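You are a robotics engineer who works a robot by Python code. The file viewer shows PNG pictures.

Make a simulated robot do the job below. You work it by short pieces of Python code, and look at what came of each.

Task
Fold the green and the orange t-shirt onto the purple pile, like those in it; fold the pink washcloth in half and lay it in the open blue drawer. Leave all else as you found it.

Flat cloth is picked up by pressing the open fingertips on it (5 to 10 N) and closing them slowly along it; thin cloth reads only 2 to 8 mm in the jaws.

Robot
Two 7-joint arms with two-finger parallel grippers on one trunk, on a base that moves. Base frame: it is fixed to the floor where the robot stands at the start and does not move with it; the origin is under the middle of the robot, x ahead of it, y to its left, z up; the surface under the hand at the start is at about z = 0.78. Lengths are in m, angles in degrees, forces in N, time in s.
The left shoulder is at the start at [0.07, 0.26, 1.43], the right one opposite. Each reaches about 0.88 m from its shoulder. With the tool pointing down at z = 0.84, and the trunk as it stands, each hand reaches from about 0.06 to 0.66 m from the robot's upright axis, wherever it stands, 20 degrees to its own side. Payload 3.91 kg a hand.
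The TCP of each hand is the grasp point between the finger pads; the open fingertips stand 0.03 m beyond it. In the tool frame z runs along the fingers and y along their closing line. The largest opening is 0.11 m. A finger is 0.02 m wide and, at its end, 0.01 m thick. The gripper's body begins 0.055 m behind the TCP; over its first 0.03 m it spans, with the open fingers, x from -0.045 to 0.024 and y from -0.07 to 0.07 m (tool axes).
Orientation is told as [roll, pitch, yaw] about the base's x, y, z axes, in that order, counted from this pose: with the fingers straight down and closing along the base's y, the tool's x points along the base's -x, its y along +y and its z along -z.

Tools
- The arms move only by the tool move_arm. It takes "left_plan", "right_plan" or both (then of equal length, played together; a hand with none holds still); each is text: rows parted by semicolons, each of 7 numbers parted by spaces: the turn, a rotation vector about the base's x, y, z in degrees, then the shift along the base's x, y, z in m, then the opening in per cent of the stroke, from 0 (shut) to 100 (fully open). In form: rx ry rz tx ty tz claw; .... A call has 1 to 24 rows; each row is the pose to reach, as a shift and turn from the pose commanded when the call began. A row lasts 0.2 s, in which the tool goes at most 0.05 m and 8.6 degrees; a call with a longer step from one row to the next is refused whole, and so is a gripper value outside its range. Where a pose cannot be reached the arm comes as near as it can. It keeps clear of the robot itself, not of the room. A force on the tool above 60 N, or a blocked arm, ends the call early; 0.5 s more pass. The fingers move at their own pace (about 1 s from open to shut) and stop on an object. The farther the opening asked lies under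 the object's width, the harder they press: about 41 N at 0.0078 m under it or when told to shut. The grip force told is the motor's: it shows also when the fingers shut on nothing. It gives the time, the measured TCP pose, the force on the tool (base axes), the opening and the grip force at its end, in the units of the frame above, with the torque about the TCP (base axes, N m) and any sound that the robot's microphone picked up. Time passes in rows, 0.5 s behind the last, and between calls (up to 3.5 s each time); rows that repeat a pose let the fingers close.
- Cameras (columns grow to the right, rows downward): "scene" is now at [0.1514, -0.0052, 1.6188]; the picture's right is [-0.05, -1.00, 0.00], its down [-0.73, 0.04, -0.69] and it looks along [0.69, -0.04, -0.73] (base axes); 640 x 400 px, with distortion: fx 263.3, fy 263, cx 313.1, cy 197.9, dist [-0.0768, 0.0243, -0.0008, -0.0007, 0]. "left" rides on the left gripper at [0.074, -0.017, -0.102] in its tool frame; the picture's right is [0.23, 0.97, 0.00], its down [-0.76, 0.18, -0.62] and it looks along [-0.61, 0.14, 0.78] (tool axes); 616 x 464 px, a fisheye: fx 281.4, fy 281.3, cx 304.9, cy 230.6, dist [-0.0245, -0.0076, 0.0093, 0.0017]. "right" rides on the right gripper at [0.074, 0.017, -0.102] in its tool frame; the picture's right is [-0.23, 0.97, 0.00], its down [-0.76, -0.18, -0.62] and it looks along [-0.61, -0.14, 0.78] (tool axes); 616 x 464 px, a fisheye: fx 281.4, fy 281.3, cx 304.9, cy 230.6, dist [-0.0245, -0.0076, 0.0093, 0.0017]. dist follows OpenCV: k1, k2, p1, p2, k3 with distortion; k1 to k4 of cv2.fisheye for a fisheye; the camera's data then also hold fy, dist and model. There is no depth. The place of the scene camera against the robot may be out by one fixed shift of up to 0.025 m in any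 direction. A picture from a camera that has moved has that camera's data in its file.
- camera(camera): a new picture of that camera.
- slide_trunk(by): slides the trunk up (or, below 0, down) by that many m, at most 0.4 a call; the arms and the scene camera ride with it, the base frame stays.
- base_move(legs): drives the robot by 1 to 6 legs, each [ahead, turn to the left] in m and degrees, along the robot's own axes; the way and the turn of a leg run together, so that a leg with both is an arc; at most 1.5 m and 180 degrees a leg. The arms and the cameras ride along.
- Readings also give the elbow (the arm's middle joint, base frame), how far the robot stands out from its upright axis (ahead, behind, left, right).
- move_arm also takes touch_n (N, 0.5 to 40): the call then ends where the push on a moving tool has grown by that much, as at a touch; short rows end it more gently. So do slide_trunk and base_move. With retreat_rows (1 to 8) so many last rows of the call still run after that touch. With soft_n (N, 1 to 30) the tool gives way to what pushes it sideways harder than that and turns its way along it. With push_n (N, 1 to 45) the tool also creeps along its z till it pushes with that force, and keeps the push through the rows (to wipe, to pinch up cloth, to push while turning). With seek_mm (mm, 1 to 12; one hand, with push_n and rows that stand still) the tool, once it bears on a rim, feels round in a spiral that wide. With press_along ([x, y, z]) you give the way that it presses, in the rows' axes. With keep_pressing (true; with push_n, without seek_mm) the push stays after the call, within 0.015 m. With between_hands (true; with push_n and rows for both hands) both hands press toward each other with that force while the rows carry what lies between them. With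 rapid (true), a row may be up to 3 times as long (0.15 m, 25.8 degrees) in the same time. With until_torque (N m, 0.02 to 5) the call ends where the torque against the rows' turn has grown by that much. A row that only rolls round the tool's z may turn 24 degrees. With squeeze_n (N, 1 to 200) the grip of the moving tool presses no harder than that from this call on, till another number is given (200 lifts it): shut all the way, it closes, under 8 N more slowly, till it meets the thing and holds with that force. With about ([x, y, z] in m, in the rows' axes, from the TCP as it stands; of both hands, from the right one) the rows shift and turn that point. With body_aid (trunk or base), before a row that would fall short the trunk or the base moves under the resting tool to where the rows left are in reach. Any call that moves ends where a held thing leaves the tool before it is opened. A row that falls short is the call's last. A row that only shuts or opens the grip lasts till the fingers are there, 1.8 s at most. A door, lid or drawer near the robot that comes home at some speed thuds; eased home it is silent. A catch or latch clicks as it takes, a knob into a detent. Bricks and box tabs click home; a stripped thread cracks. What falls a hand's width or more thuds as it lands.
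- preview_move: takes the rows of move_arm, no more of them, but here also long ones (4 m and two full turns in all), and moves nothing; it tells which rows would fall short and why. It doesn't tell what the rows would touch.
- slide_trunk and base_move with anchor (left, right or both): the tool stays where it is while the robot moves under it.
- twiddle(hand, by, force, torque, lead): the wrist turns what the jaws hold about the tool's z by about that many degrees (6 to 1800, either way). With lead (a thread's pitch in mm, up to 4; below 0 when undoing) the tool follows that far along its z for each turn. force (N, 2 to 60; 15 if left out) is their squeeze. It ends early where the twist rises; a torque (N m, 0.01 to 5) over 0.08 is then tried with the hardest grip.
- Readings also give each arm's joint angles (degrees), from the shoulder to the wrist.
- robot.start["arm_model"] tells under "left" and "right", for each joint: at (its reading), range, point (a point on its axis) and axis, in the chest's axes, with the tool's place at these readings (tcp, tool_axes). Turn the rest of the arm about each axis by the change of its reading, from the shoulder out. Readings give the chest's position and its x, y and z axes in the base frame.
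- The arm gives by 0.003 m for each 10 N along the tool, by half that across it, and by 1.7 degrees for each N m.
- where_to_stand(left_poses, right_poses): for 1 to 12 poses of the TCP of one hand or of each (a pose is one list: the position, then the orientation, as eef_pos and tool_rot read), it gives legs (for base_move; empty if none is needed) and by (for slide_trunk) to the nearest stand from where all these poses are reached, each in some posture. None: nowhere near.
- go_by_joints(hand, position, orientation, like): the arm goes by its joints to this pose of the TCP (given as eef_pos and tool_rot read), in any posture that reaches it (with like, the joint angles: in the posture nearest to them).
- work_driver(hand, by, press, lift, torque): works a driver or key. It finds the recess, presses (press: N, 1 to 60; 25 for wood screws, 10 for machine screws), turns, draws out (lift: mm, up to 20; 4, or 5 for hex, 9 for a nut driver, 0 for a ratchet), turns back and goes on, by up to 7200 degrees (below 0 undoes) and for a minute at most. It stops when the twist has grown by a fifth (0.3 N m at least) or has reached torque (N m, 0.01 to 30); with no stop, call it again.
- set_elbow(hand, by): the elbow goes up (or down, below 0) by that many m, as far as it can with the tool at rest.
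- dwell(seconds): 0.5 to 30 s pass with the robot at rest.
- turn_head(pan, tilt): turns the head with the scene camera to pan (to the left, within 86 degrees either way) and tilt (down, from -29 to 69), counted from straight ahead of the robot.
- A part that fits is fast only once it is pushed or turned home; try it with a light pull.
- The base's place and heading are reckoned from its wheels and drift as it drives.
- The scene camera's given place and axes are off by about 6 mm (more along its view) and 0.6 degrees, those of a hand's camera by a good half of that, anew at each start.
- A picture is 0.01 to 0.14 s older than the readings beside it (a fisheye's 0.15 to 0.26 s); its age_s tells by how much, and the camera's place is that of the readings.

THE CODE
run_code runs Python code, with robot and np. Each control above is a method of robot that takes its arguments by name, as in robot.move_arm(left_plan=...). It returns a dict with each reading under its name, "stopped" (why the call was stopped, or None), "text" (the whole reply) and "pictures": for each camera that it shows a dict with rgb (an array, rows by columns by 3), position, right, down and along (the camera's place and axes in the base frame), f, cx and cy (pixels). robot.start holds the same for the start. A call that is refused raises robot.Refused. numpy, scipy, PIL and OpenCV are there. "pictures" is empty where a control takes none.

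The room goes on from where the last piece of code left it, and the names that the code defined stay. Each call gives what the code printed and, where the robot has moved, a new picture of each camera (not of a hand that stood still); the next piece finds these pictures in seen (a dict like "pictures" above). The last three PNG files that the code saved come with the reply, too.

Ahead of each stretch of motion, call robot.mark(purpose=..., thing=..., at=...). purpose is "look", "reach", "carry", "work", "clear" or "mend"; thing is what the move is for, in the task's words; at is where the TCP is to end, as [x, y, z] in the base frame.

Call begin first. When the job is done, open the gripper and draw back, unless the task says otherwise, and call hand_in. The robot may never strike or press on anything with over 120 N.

Request:
begin()

```text
The code runs in /workdir/runs/start0.
time: 0.0
left_eef_pos: [0.4827, 0.1491, 0.9239]
left_tool_rot: [0.0, 0.0, 0.0]
left_ft_force: [0.0, 0.0, 0.0]
left_ft_torque: [0.0, 0.0, 0.0]
left_grip_width: 0.11
left_gripper_force: 0.0
left_joint angles: [13.1, -3.7, -14.2, 90.3, -1.2, -103.9, 15.8]
left_elbow: [0.185, 0.228, 1.07]
right_eef_pos: [0.5768, -0.2612, 0.978]
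right_tool_rot: [-0.1, 0.0, 0.0]
right_ft_force: [0.0, 0.0, 0.0]
right_ft_torque: [0.0, 0.0, 0.0]
right_grip_width: 0.11
right_gripper_force: 0.0
right_joint angles: [29.1, -3.6, 13.0, 77.3, -32.4, -107.8, 21.4]
right_elbow: [0.28, -0.244, 1.114]
trunk travel left (down, up): [-0.94, 0.0]
robot x, y, heading: [0.0008, 0.0011, 0.0]
stands out: [0.63, 0.28, 0.32, 0.34]
chest position: [0.0002, -0.0001, 1.4299]
chest axes: [[1.0, 0.0, -0.0002], [0.0, 1.0, 0.0], [0.0002, 0.0, 1.0]]
head pan, tilt: [-3.0, 46.6]
at 0 s; pictures: scene, right, left
```

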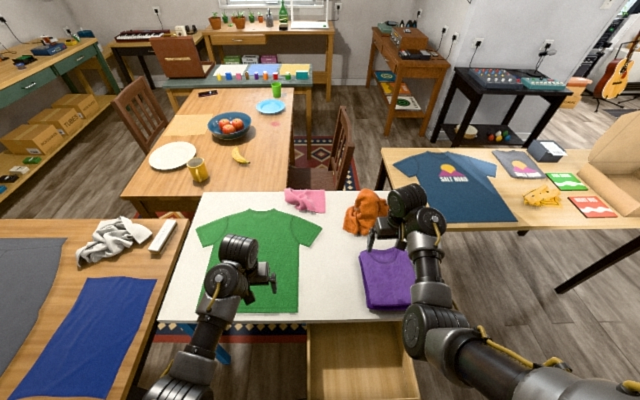

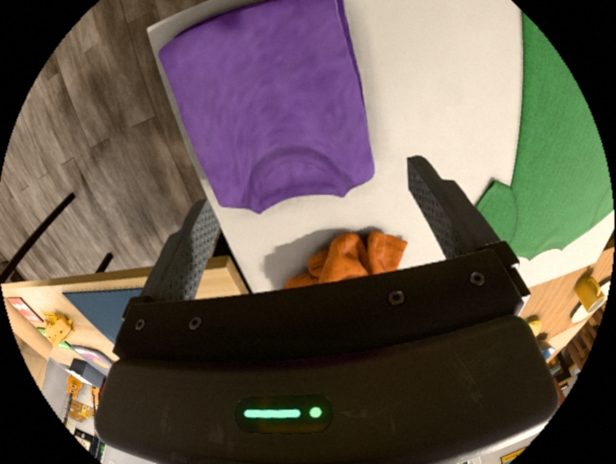

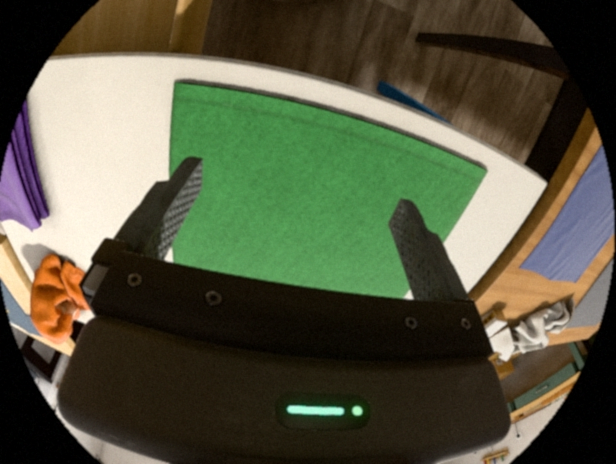

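```python
from PIL import Image
import cv2, os
print(robot.start.keys())
for k,v in robot.start['pictures'].items():
    print(k,{a:b for a,b in v.items() if a!='rgb'})
print(robot.start['arm_model'])
print(os.getcwd())
s=robot.start['pictures']['scene']['rgb']
Image.fromarray(s[170:400,140:480]).resize((1360,920),Image.BICUBIC).save('a.png')
Image.fromarray(s).resize((1600,1000),Image.BICUBIC).save('b.png')
```

```text
dict_keys(['stopped', 'text', 'time', 'left_eef_pos', 'left_tool_rot', 'left_ft_force', 'left_ft_torque', 'left_grip_width', 'left_gripper_force', 'left_joint angles', 'left_elbow', 'right_eef_pos', 'right_tool_rot', 'right_ft_force', 'right_ft_torque', 'right_grip_width', 'right_gripper_force', 'right_joint angles', 'right_elbow', 'trunk travel left (down, up)', 'robot x, y, heading', 'stands out', 'chest position', 'chest axes', 'head pan, tilt', 'pictures', 'arm_model'])
scene {'position': array([ 0.1514, -0.0052,  1.6188]), 'right': array([-0.0515, -0.9987,  0.    ]), 'down': array([-0.7252,  0.0374, -0.6875]), 'along': array([ 0.6866, -0.0354, -0.7262]), 'f': 263.3, 'cx': 313.1, 'cy': 197.9, 'fy': 263.0, 'dist': array([-0.0768,  0.0243, -0.0008, -0.0007,  0.    ]), 'model': 'radial', 'age_s': 0.04}
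right {'position': array([ 0.5033, -0.2436,  1.079 ]), 'right': array([ 0.227 ,  0.9738, -0.0028]), 'down': array([ 0.7625, -0.176 ,  0.6225]), 'along': array([ 0.6058, -0.1434, -0.7826]), 'f': 281.4, 'cx': 304.9, 'cy': 230.6, 'fy': 281.3, 'dist': array([-0.0245, -0.0076,  0.0093,  0.0017]), 'model': 'fisheye', 'age_s': 0.194}
left {'position': array([0.4083, 0.1316, 1.026 ]), 'right': array([-2.270e-01,  9.739e-01, -6.000e-04]), 'down': array([0.7622, 0.1781, 0.6224]), 'along': array([ 0.6063,  0.1408, -0.7827]), 'f': 281.4, 'cx': 304.9, 'cy': 230.6, 'fy': 281.3, 'dist': array([-0.0245, -0.0076,  0.0093,  0.0017]), 'model': 'fisheye', 'age_s': 0.231}
{'left': {'at': [13.11, -3.67, -14.18, 90.34, -1.2, -103.89, 15.78], 'range': [[-66.0, 170.0], [-23.0, 147.0], [-147.0, 147.0], [2.0, 144.0], [-84.0, 84.0], [-115.0, 115.0], [-172.0, 172.0]], 'point': [[0.0698, 0.1878, 0.0001], [0.0698, 0.2602, 0.0001], [0.0955, 0.2529, -0.1103], [0.1847, 0.2284, -0.3604], [0.4098, 0.1697, -0.3345], [0.4822, 0.1492, -0.3158], [0.4823, 0.1492, -0.3708]], 'axis': [[0.0, -1.0, 0.0], [0.9739, 0.0, 0.227], [-0.2265, 0.0641, 0.9719], [-0.2527, -0.9675, 0.0049], [-0.232, 0.0656, 0.9705], [-0.2722, -0.9622, -0.0001], [-0.0011, 0.0002, 1.0]], 'slides': [False, False, False, False, False, False, False], 'tcp': [0.4825, 0.1492, -0.5058], 'tool_axes': [[-1.0, 0.0002, -0.0011], [0.0002, 1.0, -0.0002], [0.0011, -0.0002, -1.0]]}, 'right': {'at': [29.05, -3.56, 12.98, 77.32, -32.42, -107.77, 21.42], 'range': [[-66.0, 170.0], [-23.0, 147.0], [-147.0, 147.0], [2.0, 144.0], [-84.0, 84.0], [-115.0, 115.0], [-172.0, 172.0]], 'point': [[0.0698, -0.1877, 0.0001], [0.0698, -0.2601, 0.0001], [0.1248, -0.2531, -0.0989], [0.2799, -0.2436, -0.3157], [0.5078, -0.2878, -0.2853], [0.5765, -0.2608, -0.2616], [0.5765, -0.2609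, -0.3166]], 'axis': [[0.0, -1.0, 0.0], [-0.8741, 0.0, -0.4858], [0.4848, 0.062, -0.8724], [-0.1669, -0.9726, -0.1619], [0.2846, 0.1097, -0.9523], [0.3651, -0.931, 0.0019], [0.0005, -0.0018, -1.0]], 'slides': [False, False, False, False, False, False, False], 'tcp': [0.5766, -0.2611, -0.4516], 'tool_axes': [[-1.0, 0.0, -0.0005], [0.0, 1.0, -0.0018], [0.0005, -0.0018, -1.0]]}}
/workdir/runs/start0
at 0 s; pictures: a.png, b.png
```

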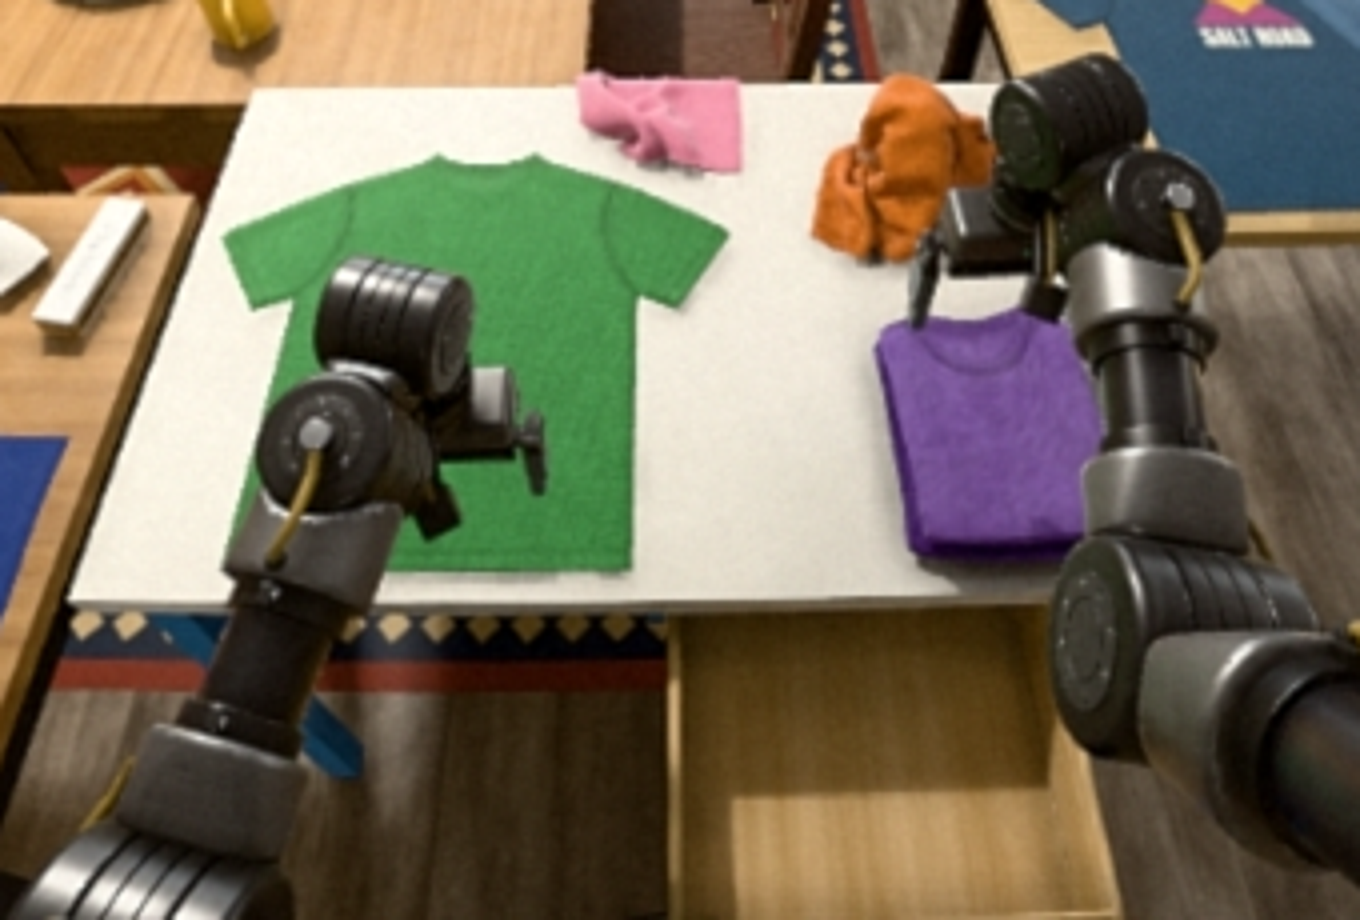

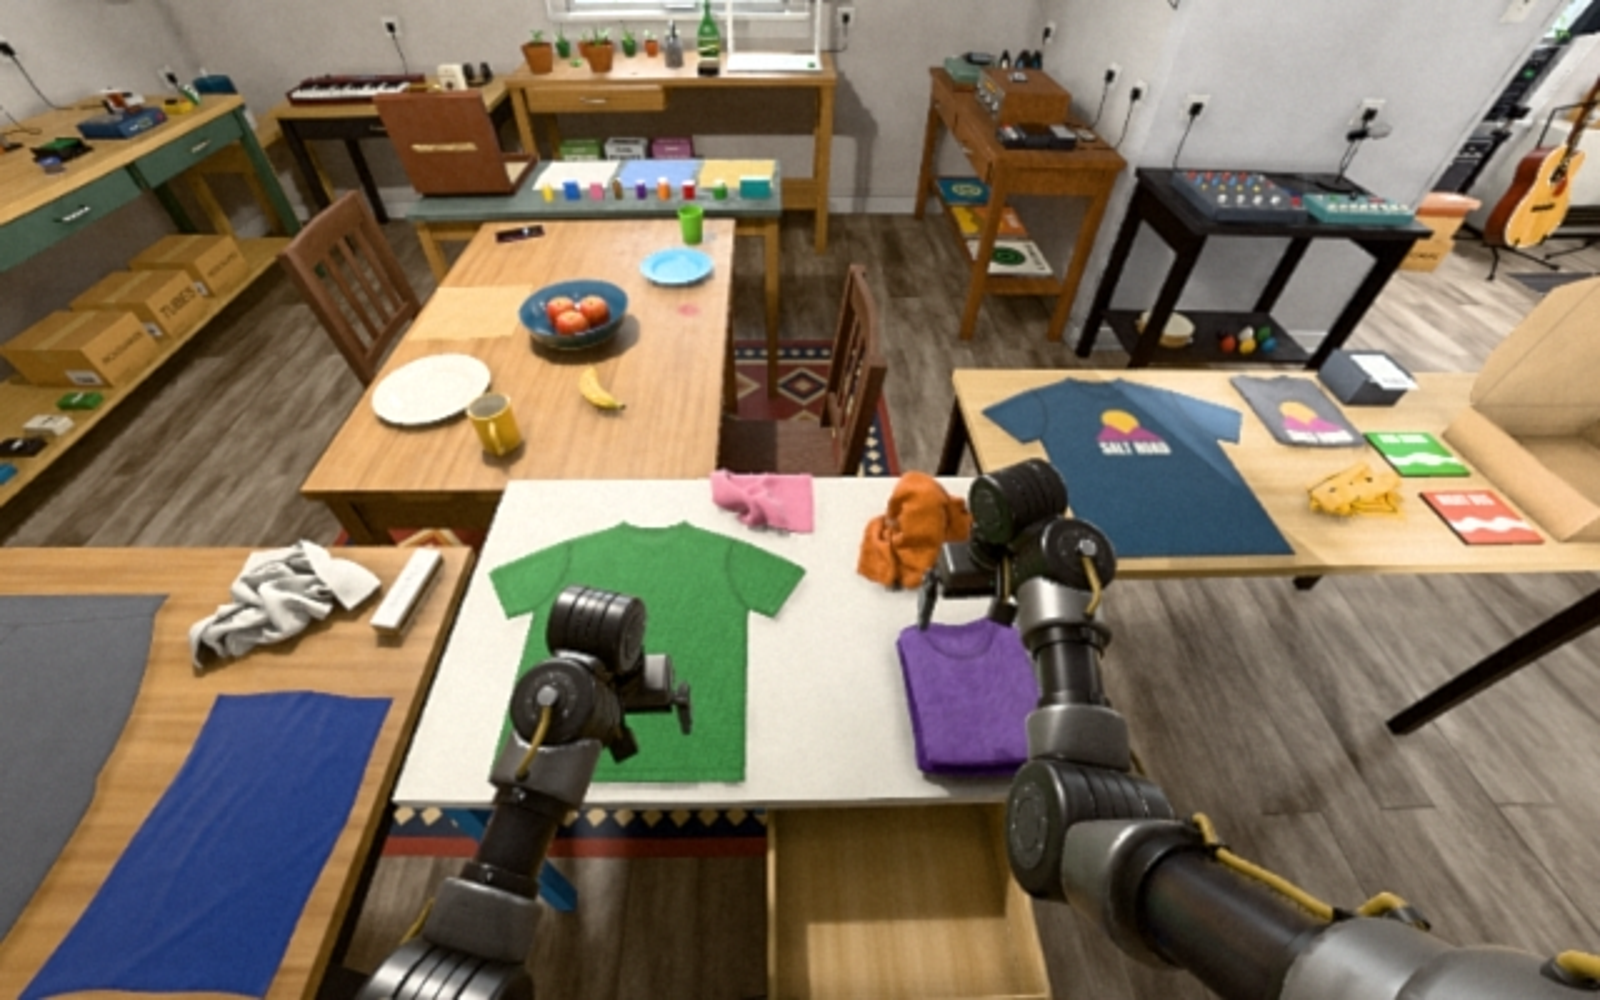

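```python
from scipy.spatial.transform import Rotation as R
from PIL import ImageDraw
def proj(c,P):
    P=np.asarray(P,float); d=P-c['position']
    x=d@c['right']; y=d@c['down']; z=d@c['along']
    k=c['dist']
    if c['model']=='fisheye':
        r=np.hypot(x,y); th=np.arctan2(r,z)
        td=th*(1+k[0]*th**2+k[1]*th**4+k[2]*th**6+k[3]*th**8)
        s=td/np.maximum(r,1e-9)
        u=c['f']*x*s+c['cx']; v=c['fy']*y*s+c['cy']
        bad=th>1.45
    else:
        zz=np.maximum(z,1e-6); a=x/zz; b=y/zz; r2=a*a+b*b
        g=1+k[0]*r2+k[1]*r2**2+k[4]*r2**3
        u=c['f']*(a*g+2*k[2]*a*b+k[3]*(r2+2*a*a))+c['cx']
        v=c['fy']*(b*g+k[2]*(r2+2*b*b)+2*k[3]*a*b)+c['cy']
        bad=(z<=0)|(r2>4)
    return np.stack([np.where(bad,-1e4,u),np.where(bad,-1e4,v)],-1)
def ray(c,u,v):
    K=np.array([[c['f'],0,c['cx']],[0,c['fy'],c['cy']],[0,0,1]])
    p=np.array([[[u,v]]],float)
    if c['model']=='fisheye':
        a=(u-c['cx'])/c['f']; b=(v-c['cy'])/c['fy']; td=np.hypot(a,b); th=td; k=c['dist']
        for i in range(20): th=td/(1+k[0]*th**2+k[1]*th**4+k[2]*th**6+k[3]*th**8)
        s=np.sin(th)/max(td,1e-9); d=a*s*c['right']+b*s*c['down']+np.cos(th)*c['along']
    else:
        a,b=cv2.undistortPoints(p,K,np.array(c['dist']))[0,0]
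        d=a*c['right']+b*c['down']+c['along']
    return d/np.linalg.norm(d)
def onz(c,u,v,z=0.78):
    d=ray(c,u,v); t=(z-c['position'][2])/d[2]; return c['position']+t*d
def tri(obs):
    A=np.zeros((3,3)); b=np.zeros(3)
    for c,u,v in obs:
        d=ray(c,u,v); M=np.eye(3)-np.outer(d,d); A+=M; b+=M@c['position']
    P=np.linalg.solve(A,b)
    return P,[np.round(proj(c,P)-[u,v],1) for c,u,v in obs]
def ortho(c,z=0.78,xr=(0.25,1.10),yr=(-0.55,0.65),res=0.001,grid=0.05,name=None,pts=None):
    H=int(round((xr[1]-xr[0])/res)); W=int(round((yr[1]-yr[0])/res))
    xs=xr[1]-np.arange(H)*res; ys=yr[1]-np.arange(W)*res
    X,Y=np.meshgrid(xs,ys,indexing='ij')
    uv=proj(c,np.stack([X,Y,np.full_like(X,z)],-1)).astype(np.float32)
    im=cv2.remap(np.ascontiguousarray(c['rgb']),uv[...,0],uv[...,1],cv2.INTER_CUBIC)
    raw=im.copy()
    I=Image.fromarray(im); D=ImageDraw.Draw(I,'RGBA')
    if grid:
        for x in np.arange(np.ceil(xr[0]/grid-1e-6)*grid,xr[1]+1e-6,grid):
            r=(xr[1]-x)/res; D.line([(0,r),(W,r)],fill=(0,0,0,50)); D.text((2,r-11),'%.2f'%x,fill=(255,0,0,255))
        for y in np.arange(np.ceil(yr[0]/grid-1e-6)*grid,yr[1]+1e-6,grid):
            q=(yr[1]-y)/res; D.line([(q,0),(q,H)],fill=(0,0,0,50)); D.text((q+2,2),'%.2f'%y,fill=(255,0,0,255))
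    if pts is not None:
        for p in pts:
            r=(xr[1]-p[0])/res; q=(yr[1]-p[1])/res; D.ellipse([q-4,r-4,q+4,r+4],outline=(255,255,0,255),width=2)
    if name: I.save(name)
    return raw
S0=robot.start['pictures']
ortho(S0['scene'],name='a.png',xr=(0.15,1.10))
ortho(S0['left'],name='b.png',xr=(0.15,1.10))
ortho(S0['right'],name='c.png',xr=(0.15,1.10))
```

```text
at 0 s; pictures: a.png, b.png, c.png
```

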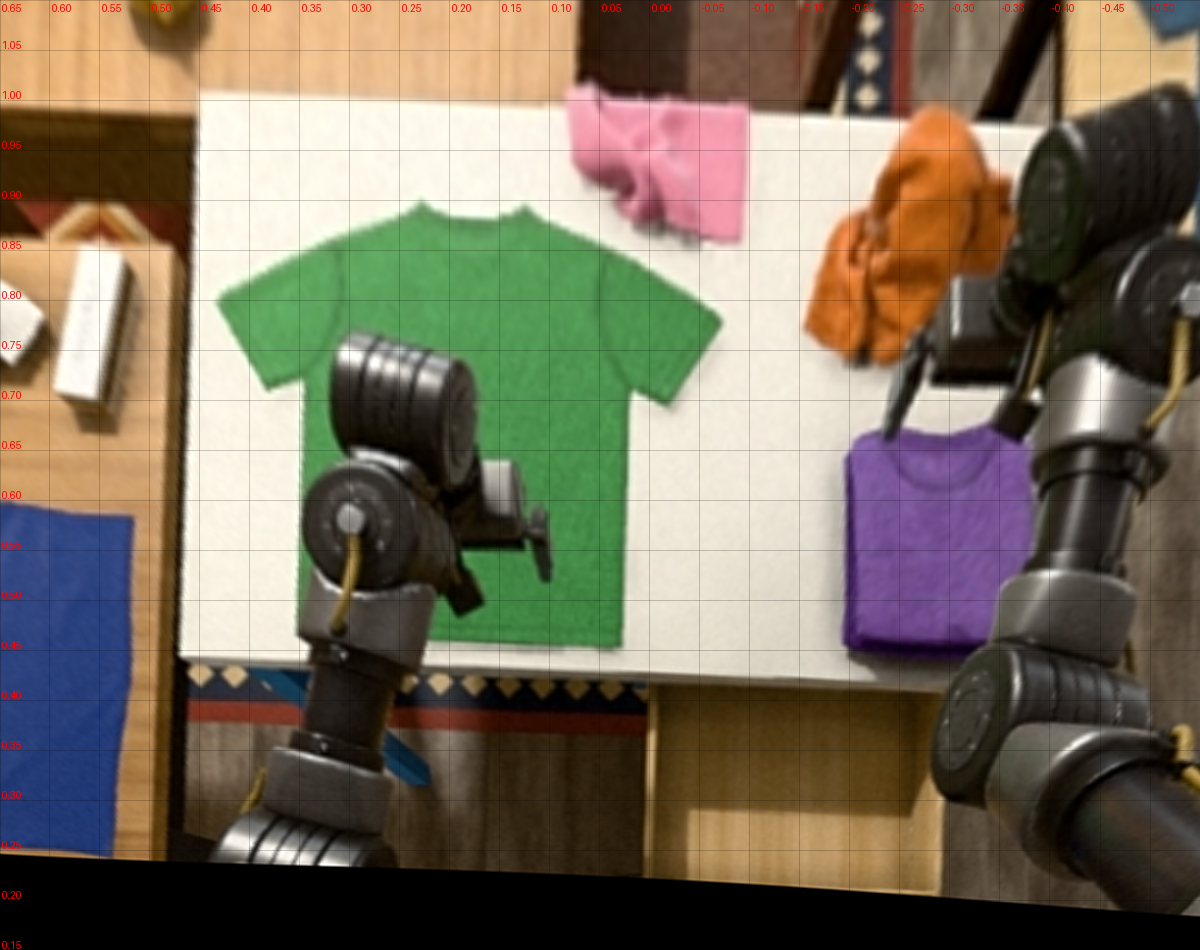

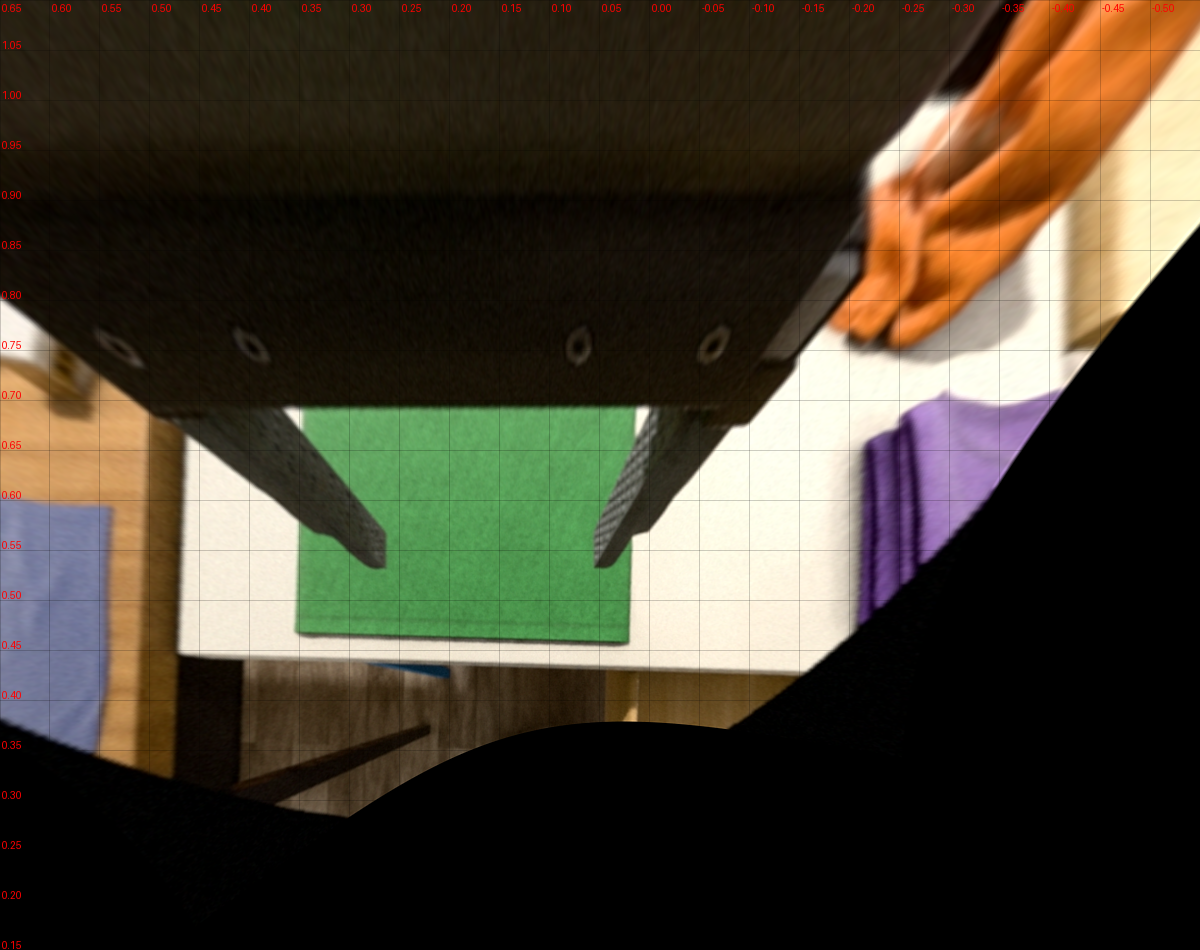

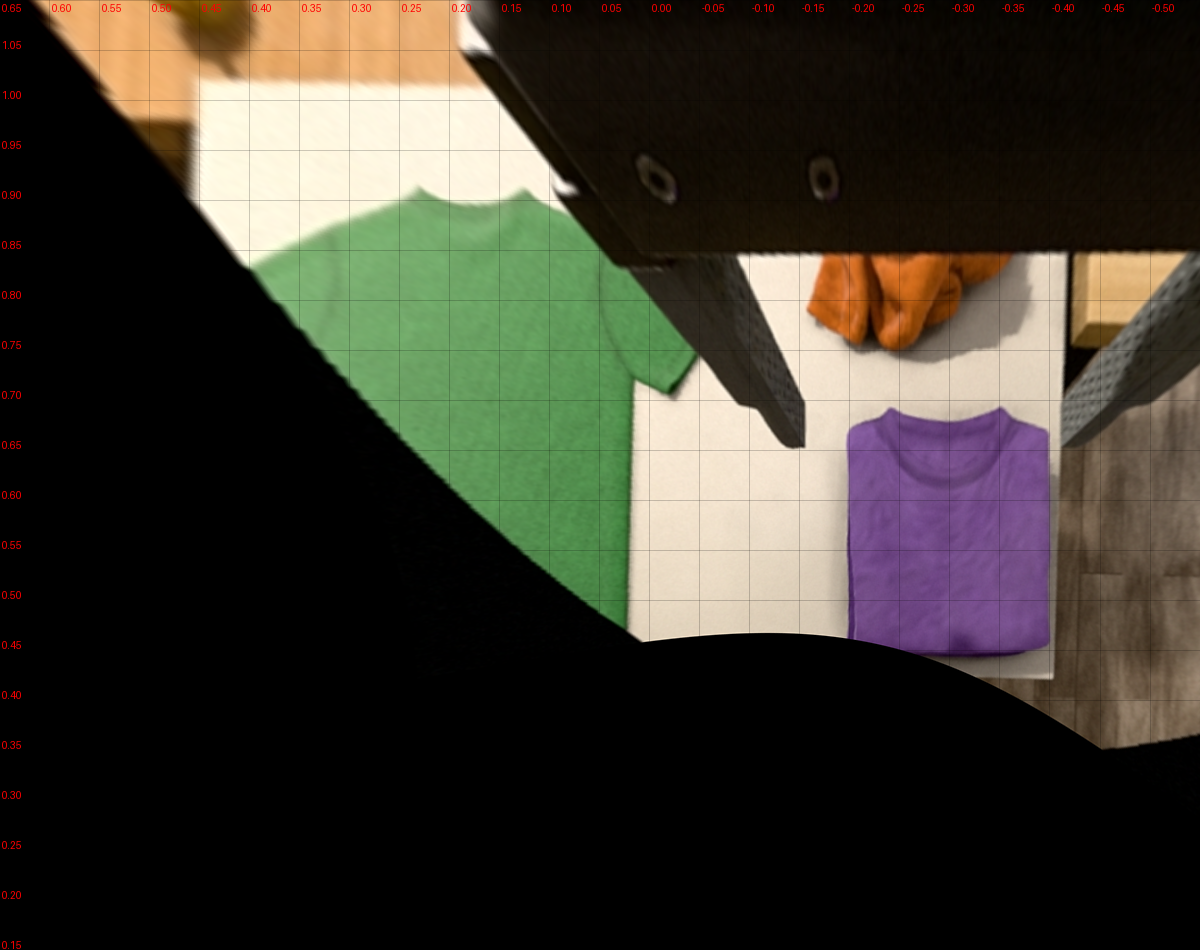

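```python
robot.mark(purpose="look",thing="open blue drawer",at=[0.4827,0.1491,0.9239])
r=robot.turn_head(pan=-3,tilt=69)
print(r['text'])
S1=r['pictures']['scene'] if 'scene' in r['pictures'] else robot.camera(camera='scene')['pictures']['scene']
Image.fromarray(S1['rgb']).resize((1600,1000),Image.BICUBIC).save('a.png')
ortho(S1,name='b.png',xr=(0.0,1.10))
```

```text
time: 1.3
left_eef_pos: [0.4828, 0.1491, 0.9239]
left_tool_rot: [0.0, 0.0, 0.0]
left_ft_force: [0.0, 0.1, 0.1]
left_ft_torque: [-0.01, 0.01, 0.0]
left_grip_width: 0.11
left_gripper_force: 0.1
left_joint angles: [13.1, -3.7, -14.2, 90.3, -1.2, -103.9, 15.8]
left_elbow: [0.185, 0.228, 1.07]
right_eef_pos: [0.5768, -0.2612, 0.978]
right_tool_rot: [-0.1, 0.0, 0.0]
right_ft_force: [0.0, 0.0, 0.0]
right_ft_torque: [0.0, 0.0, 0.0]
right_grip_width: 0.11
right_gripper_force: 0.1
right_joint angles: [29.1, -3.6, 13.0, 77.3, -32.4, -107.8, 21.4]
right_elbow: [0.28, -0.244, 1.114]
trunk travel left (down, up): [-0.94, 0.0]
robot x, y, heading: [0.0008, 0.0011, 0.0]
stands out: [0.63, 0.28, 0.32, 0.34]
chest position: [0.0003, -0.0001, 1.4299]
chest axes: [[1.0, 0.0, -0.0002], [0.0, 1.0, 0.0], [0.0002, 0.0, 1.0]]
head pan, tilt: [-3.0, 68.8]
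at 1 s; pictures: scene, a.png, b.png
```

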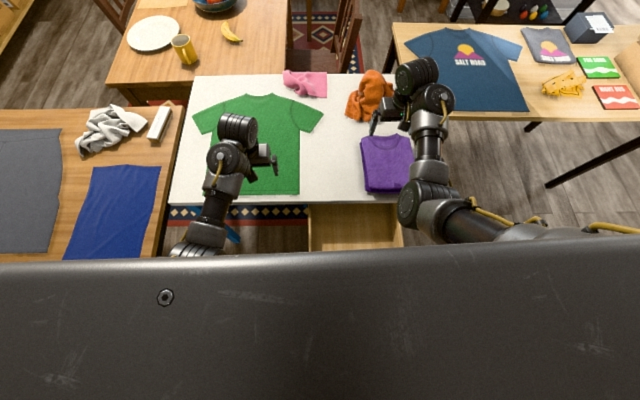

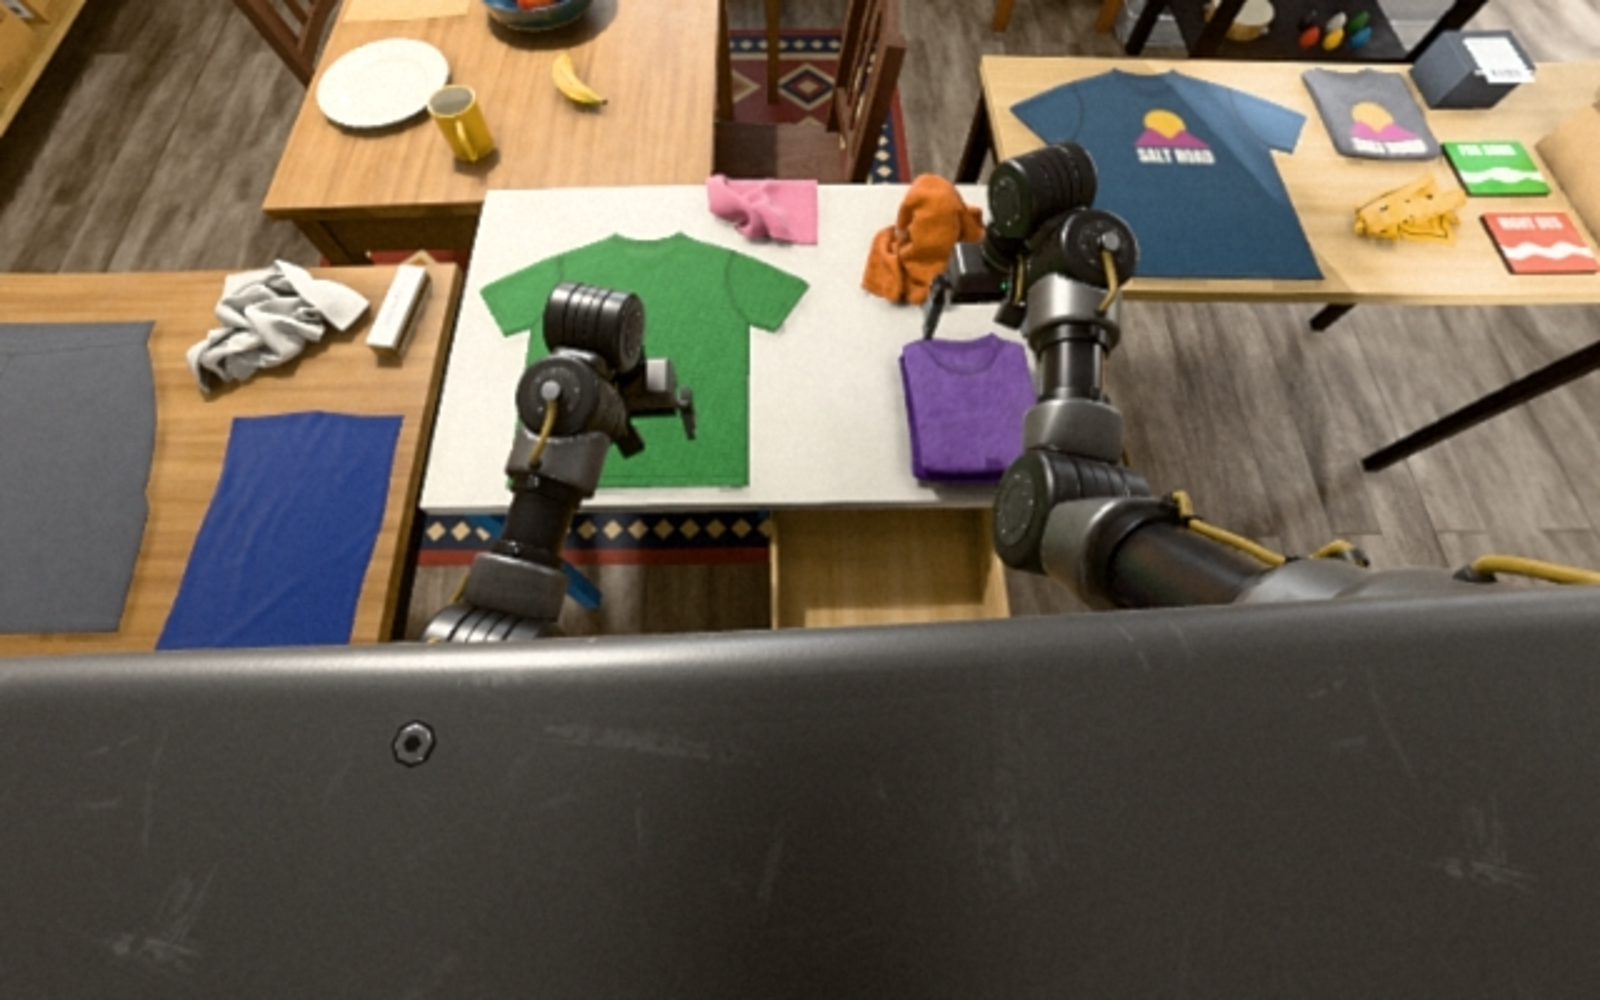

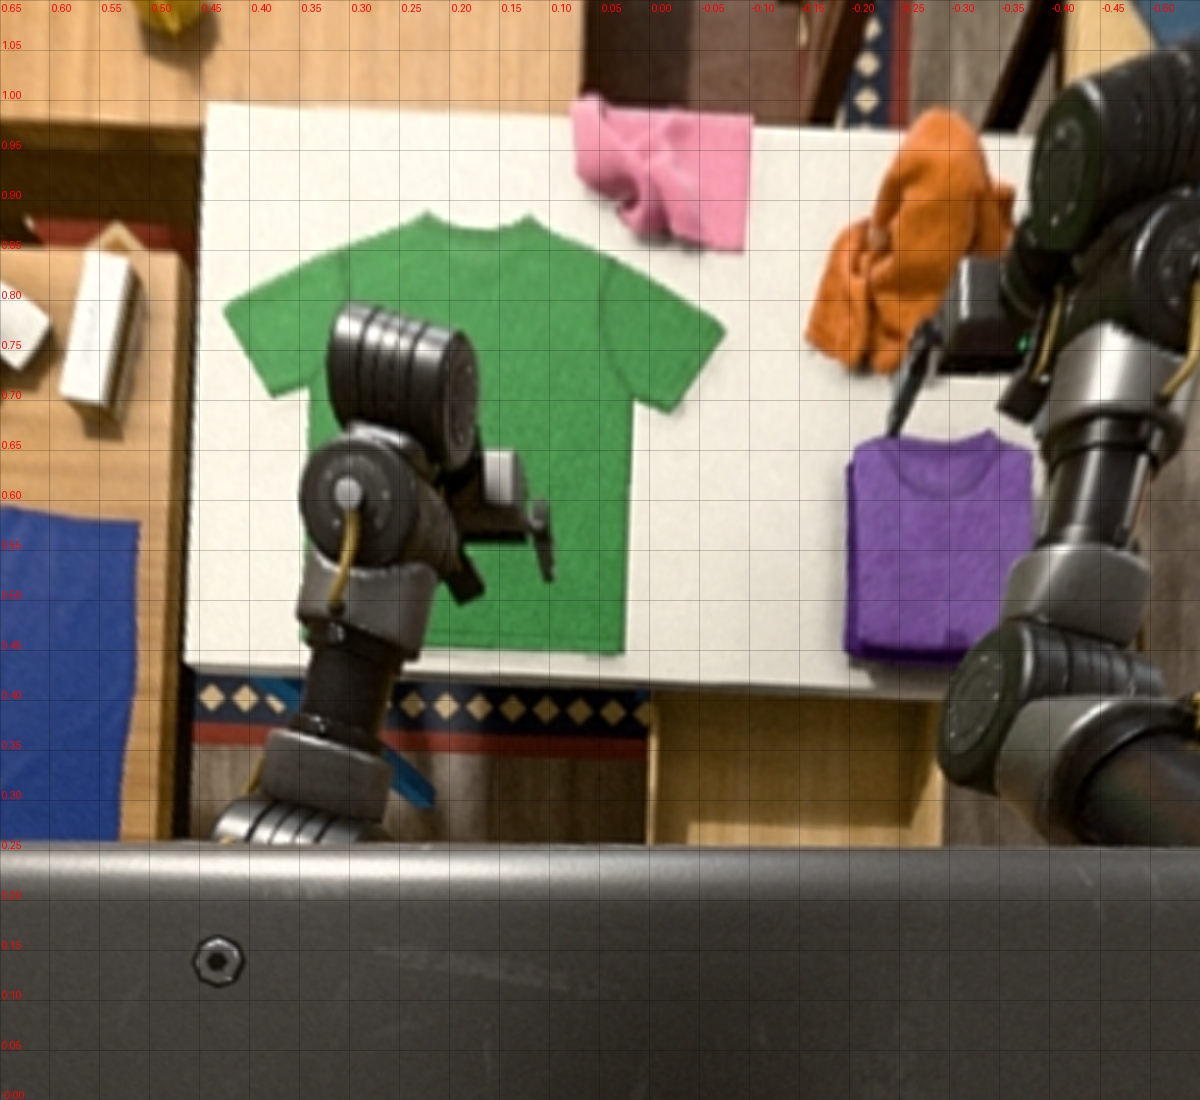

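```python
Image.fromarray(S0['right']['rgb'][0:300,130:430]).resize((1200,1200),Image.BICUBIC).save('a.png')
Image.fromarray(S0['left']['rgb'][80:360,0:140]).resize((700,1400),Image.BICUBIC).save('b.png')
Image.fromarray(S1['rgb'][60:210,260:430]).resize((1360,1200),Image.BICUBIC).save('c.png')
for x in (0.65,0.7,0.75,0.8,0.85,0.9):
    for p in (0,-30,-45,-60):
        try:
            r=robot.where_to_stand(left_poses=[[x,0.26,0.81,0,p,0]])
            print(x,p,{k:v for k,v in r.items() if k not in('pictures','text','stopped')})
        except Exception as e: print(x,p,e)
```

```text
0.65 0 {'legs': [[0.075, 0.0]], 'by': -0.2}
0.65 -30 {'legs': [], 'by': -0.2}
0.65 -45 {'legs': [], 'by': -0.2}
0.65 -60 {'legs': [], 'by': -0.2}
0.7 0 {'legs': [[0.15, 0.0]], 'by': -0.2}
0.7 -30 {'legs': [[0.075, 0.0]], 'by': -0.2}
0.7 -45 {'legs': [], 'by': -0.3}
0.7 -60 {'legs': [], 'by': -0.3}
0.75 0 {'legs': [[0.15, 0.0]], 'by': -0.3}
0.75 -30 {'legs': [[0.075, 0.0]], 'by': -0.3}
0.75 -45 {'legs': [[0.075, 0.0]], 'by': -0.2}
0.75 -60 {'legs': [[0.075, 0.0]], 'by': -0.2}
0.8 0 {'legs': [[0.225, 0.0], [0.0, -15.0]], 'by': -0.1}
0.8 -30 {'legs': [[0.15, 0.0]], 'by': -0.2}
0.8 -45 {'legs': [[0.075, 0.0]], 'by': -0.3}
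0.8 -60 {'legs': [[0.075, 0.0]], 'by': -0.3}
0.85 0 {'legs': [[0.225, 0.0], [0.0, -15.0]], 'by': -0.2}
0.85 -30 {'legs': [[0.0, 18.4], [0.2372, 0.0], [0.0, -18.4]], 'by': -0.2}
0.85 -45 {'legs': [[0.15, 0.0]], 'by': -0.3}
0.85 -60 {'legs': [[0.075, 0.0]], 'by': -0.4}
0.9 0 {'legs': [[0.225, 0.0], [0.0, -15.0]], 'by': -0.3}
0.9 -30 {'legs': [[0.0, 18.4], [0.2372, 0.0], [0.0, -18.4]], 'by': -0.3}
0.9 -45 {'legs': [[0.15, 0.0]], 'by': -0.4}
0.9 -60 {'legs': [[0.0, 18.4], [0.2372, 0.0], [0.0, -18.4]], 'by': -0.2}
at 1 s; pictures: scene, a.png, b.png, c.png
```

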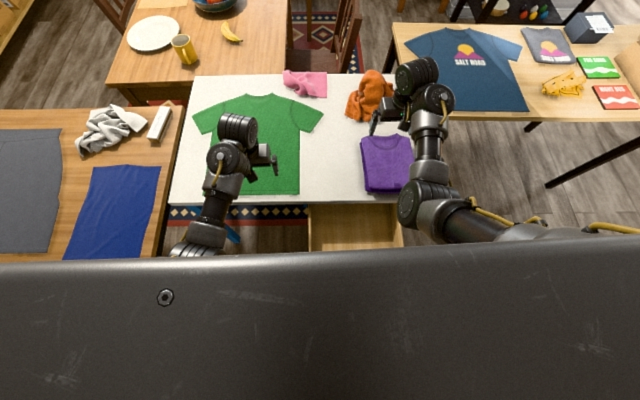

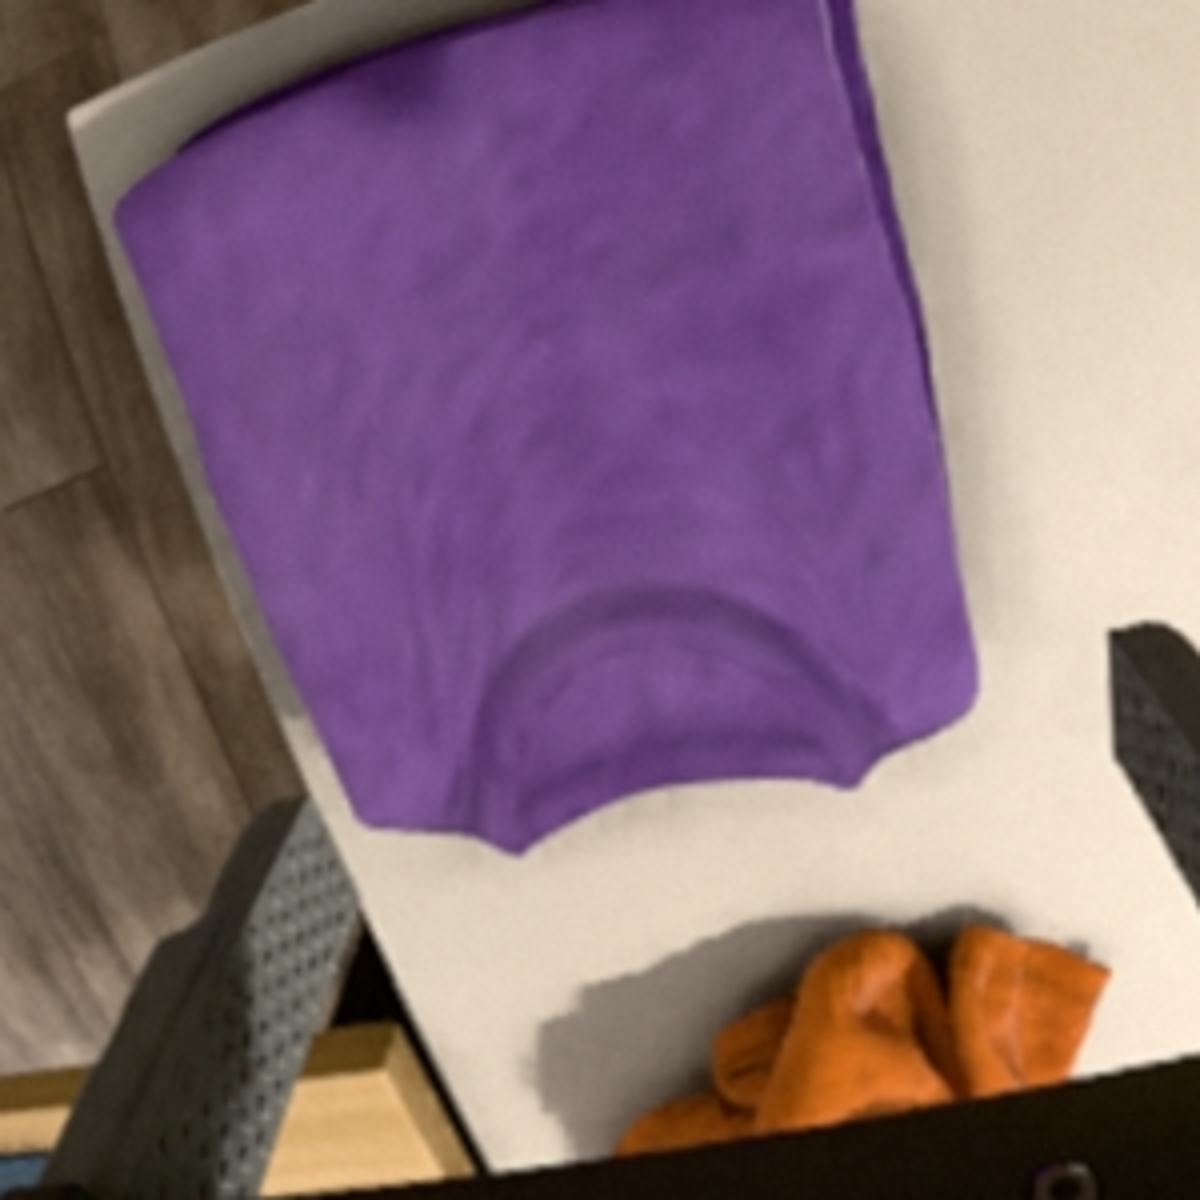

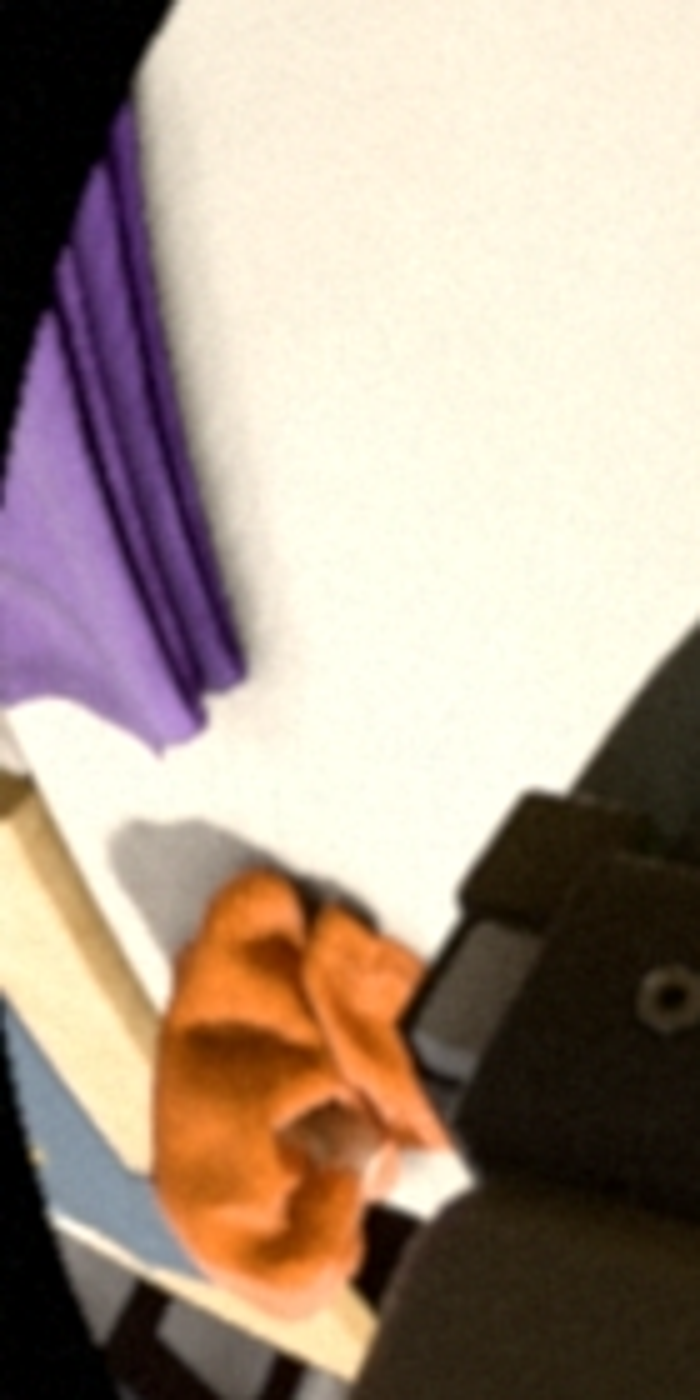

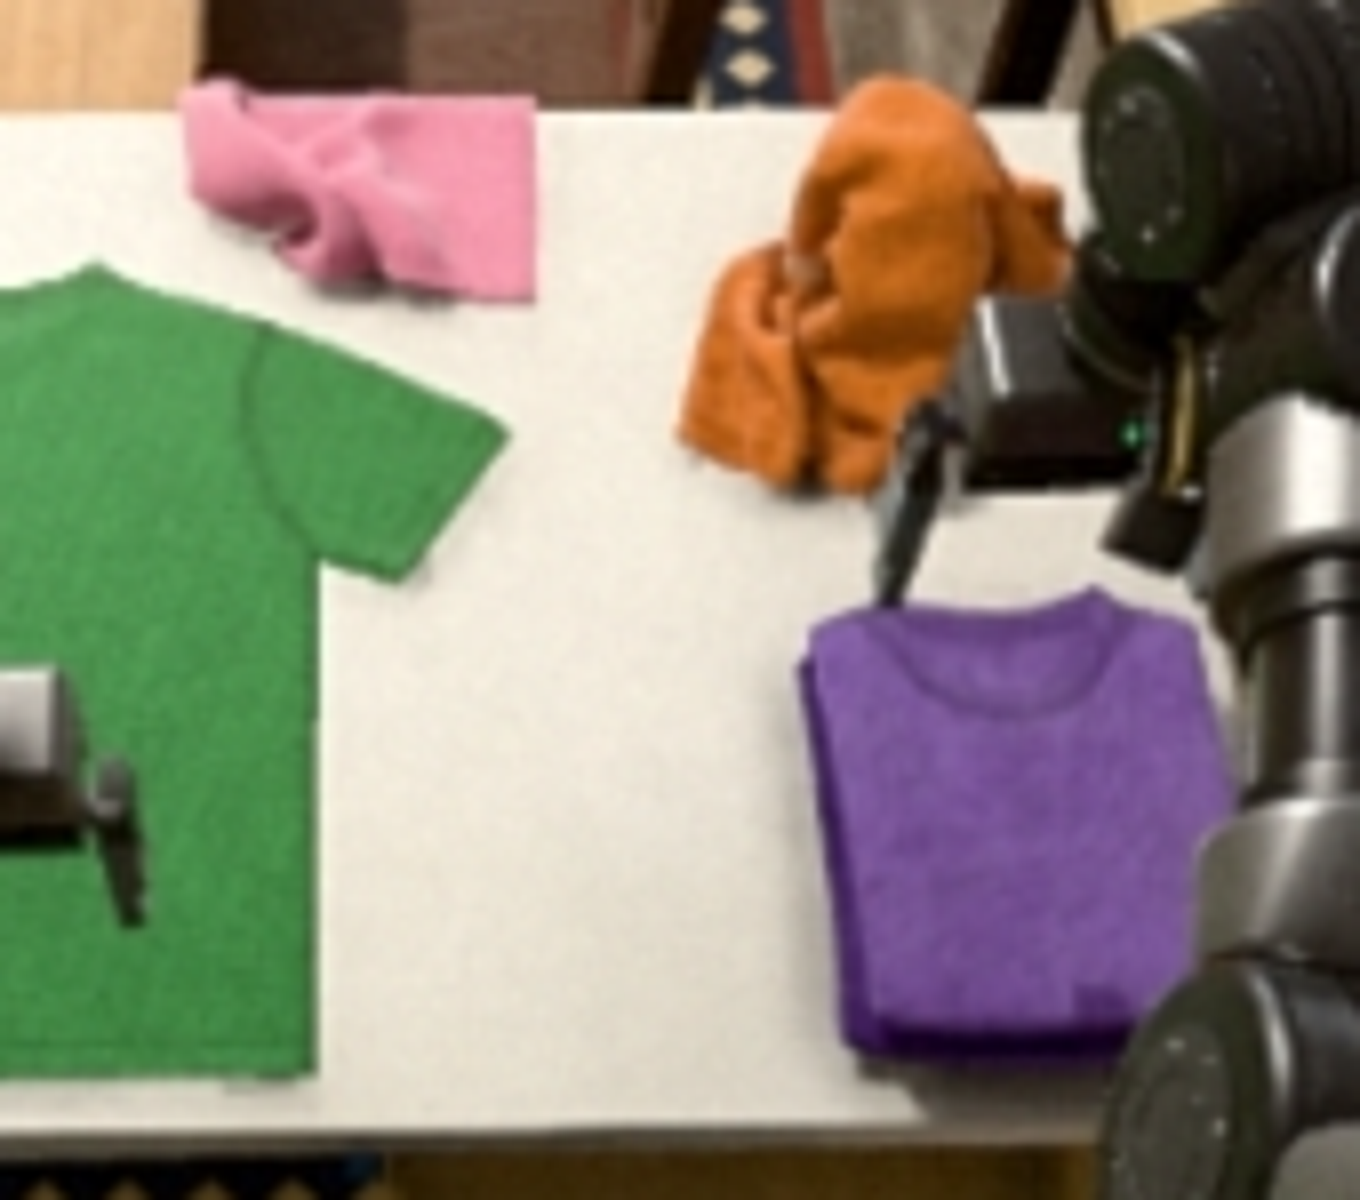

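```python
print({a:b for a,b in S1.items() if a in('position','along','down')})
print('chest edge ray',ray(S1,320,252), 'S0 bottom ray',ray(S0['scene'],360,399))
# pile corners: right hand cam vs scene cam
R0=S0['right'];L0=S0['left']
print('collar tip R',tri([(R0,130+520/4,853/4),(S1,260+1097/8,60+590/8)]))
print('collar tip L',tri([(R0,130+853/4,787/4),(L0,160/5,80+755/5)]))
print('leg foot nbr',onz(L0,420,38,0),'blue leg',onz(S0['scene'],226,362,0))
for nm,lp,rp in [('leftfold',[[0.79,0.41,0.81,0,0,0],[0.8,0.13,0.83,0,0,0]],[[0.48,0.335,0.81,0,0,45]]),
                 ('wash',None,[[0.88,-0.07,0.81,0,-30,0]]),('wash0',None,[[0.88,-0.07,0.81,0,0,0]]),('orange',None,[[0.8,-0.2,0.81,0,0,0]]),
                 ('washL',[[0.9,0.03,0.81,0,-30,0]],None)]:
    kw={}
    if lp: kw['left_poses']=lp
    if rp: kw['right_poses']=rp
    r=robot.where_to_stand(**kw); print(nm,r['text'])
```

```text
{'position': array([ 0.1173, -0.0035,  1.5858]), 'down': array([-0.931 ,  0.048 , -0.3619]), 'along': array([ 0.3614, -0.0186, -0.9322])}
chest edge ray [ 0.1642821  -0.03425294 -0.98581851] S0 bottom ray [ 0.07547845 -0.14824152 -0.98606666]
collar tip R (array([ 0.82853683, -0.43220186,  0.55438193]), [array([-2.6, -2.5]), array([-1. , -1.4])])
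collar tip L (array([ 0.67264451, -0.23992848,  0.81060793]), [array([-0.3, -0.5]), array([0.1, 0.4])])
leg foot nbr [0.25213823 0.51712577 0.        ] blue leg [0.4764878  0.45194183 0.        ]
leftfold legs: None
by: None
wash legs: [[0.0, 33.7], [0.2704, 0.0], [0.0, -33.7]]
by: -0.2
wash0 legs: [[0.0, 26.6], [0.3354, 0.0], [0.0, -26.6]]
by: -0.3
orange legs: [[0.0, 18.4], [0.2372, 0.0], [0.0, -18.4]]
by: -0.2
washL legs: [[0.225, 0.0], [0.0, -15.0]]
by: -0.2
at 1 s; pictures: scene
```

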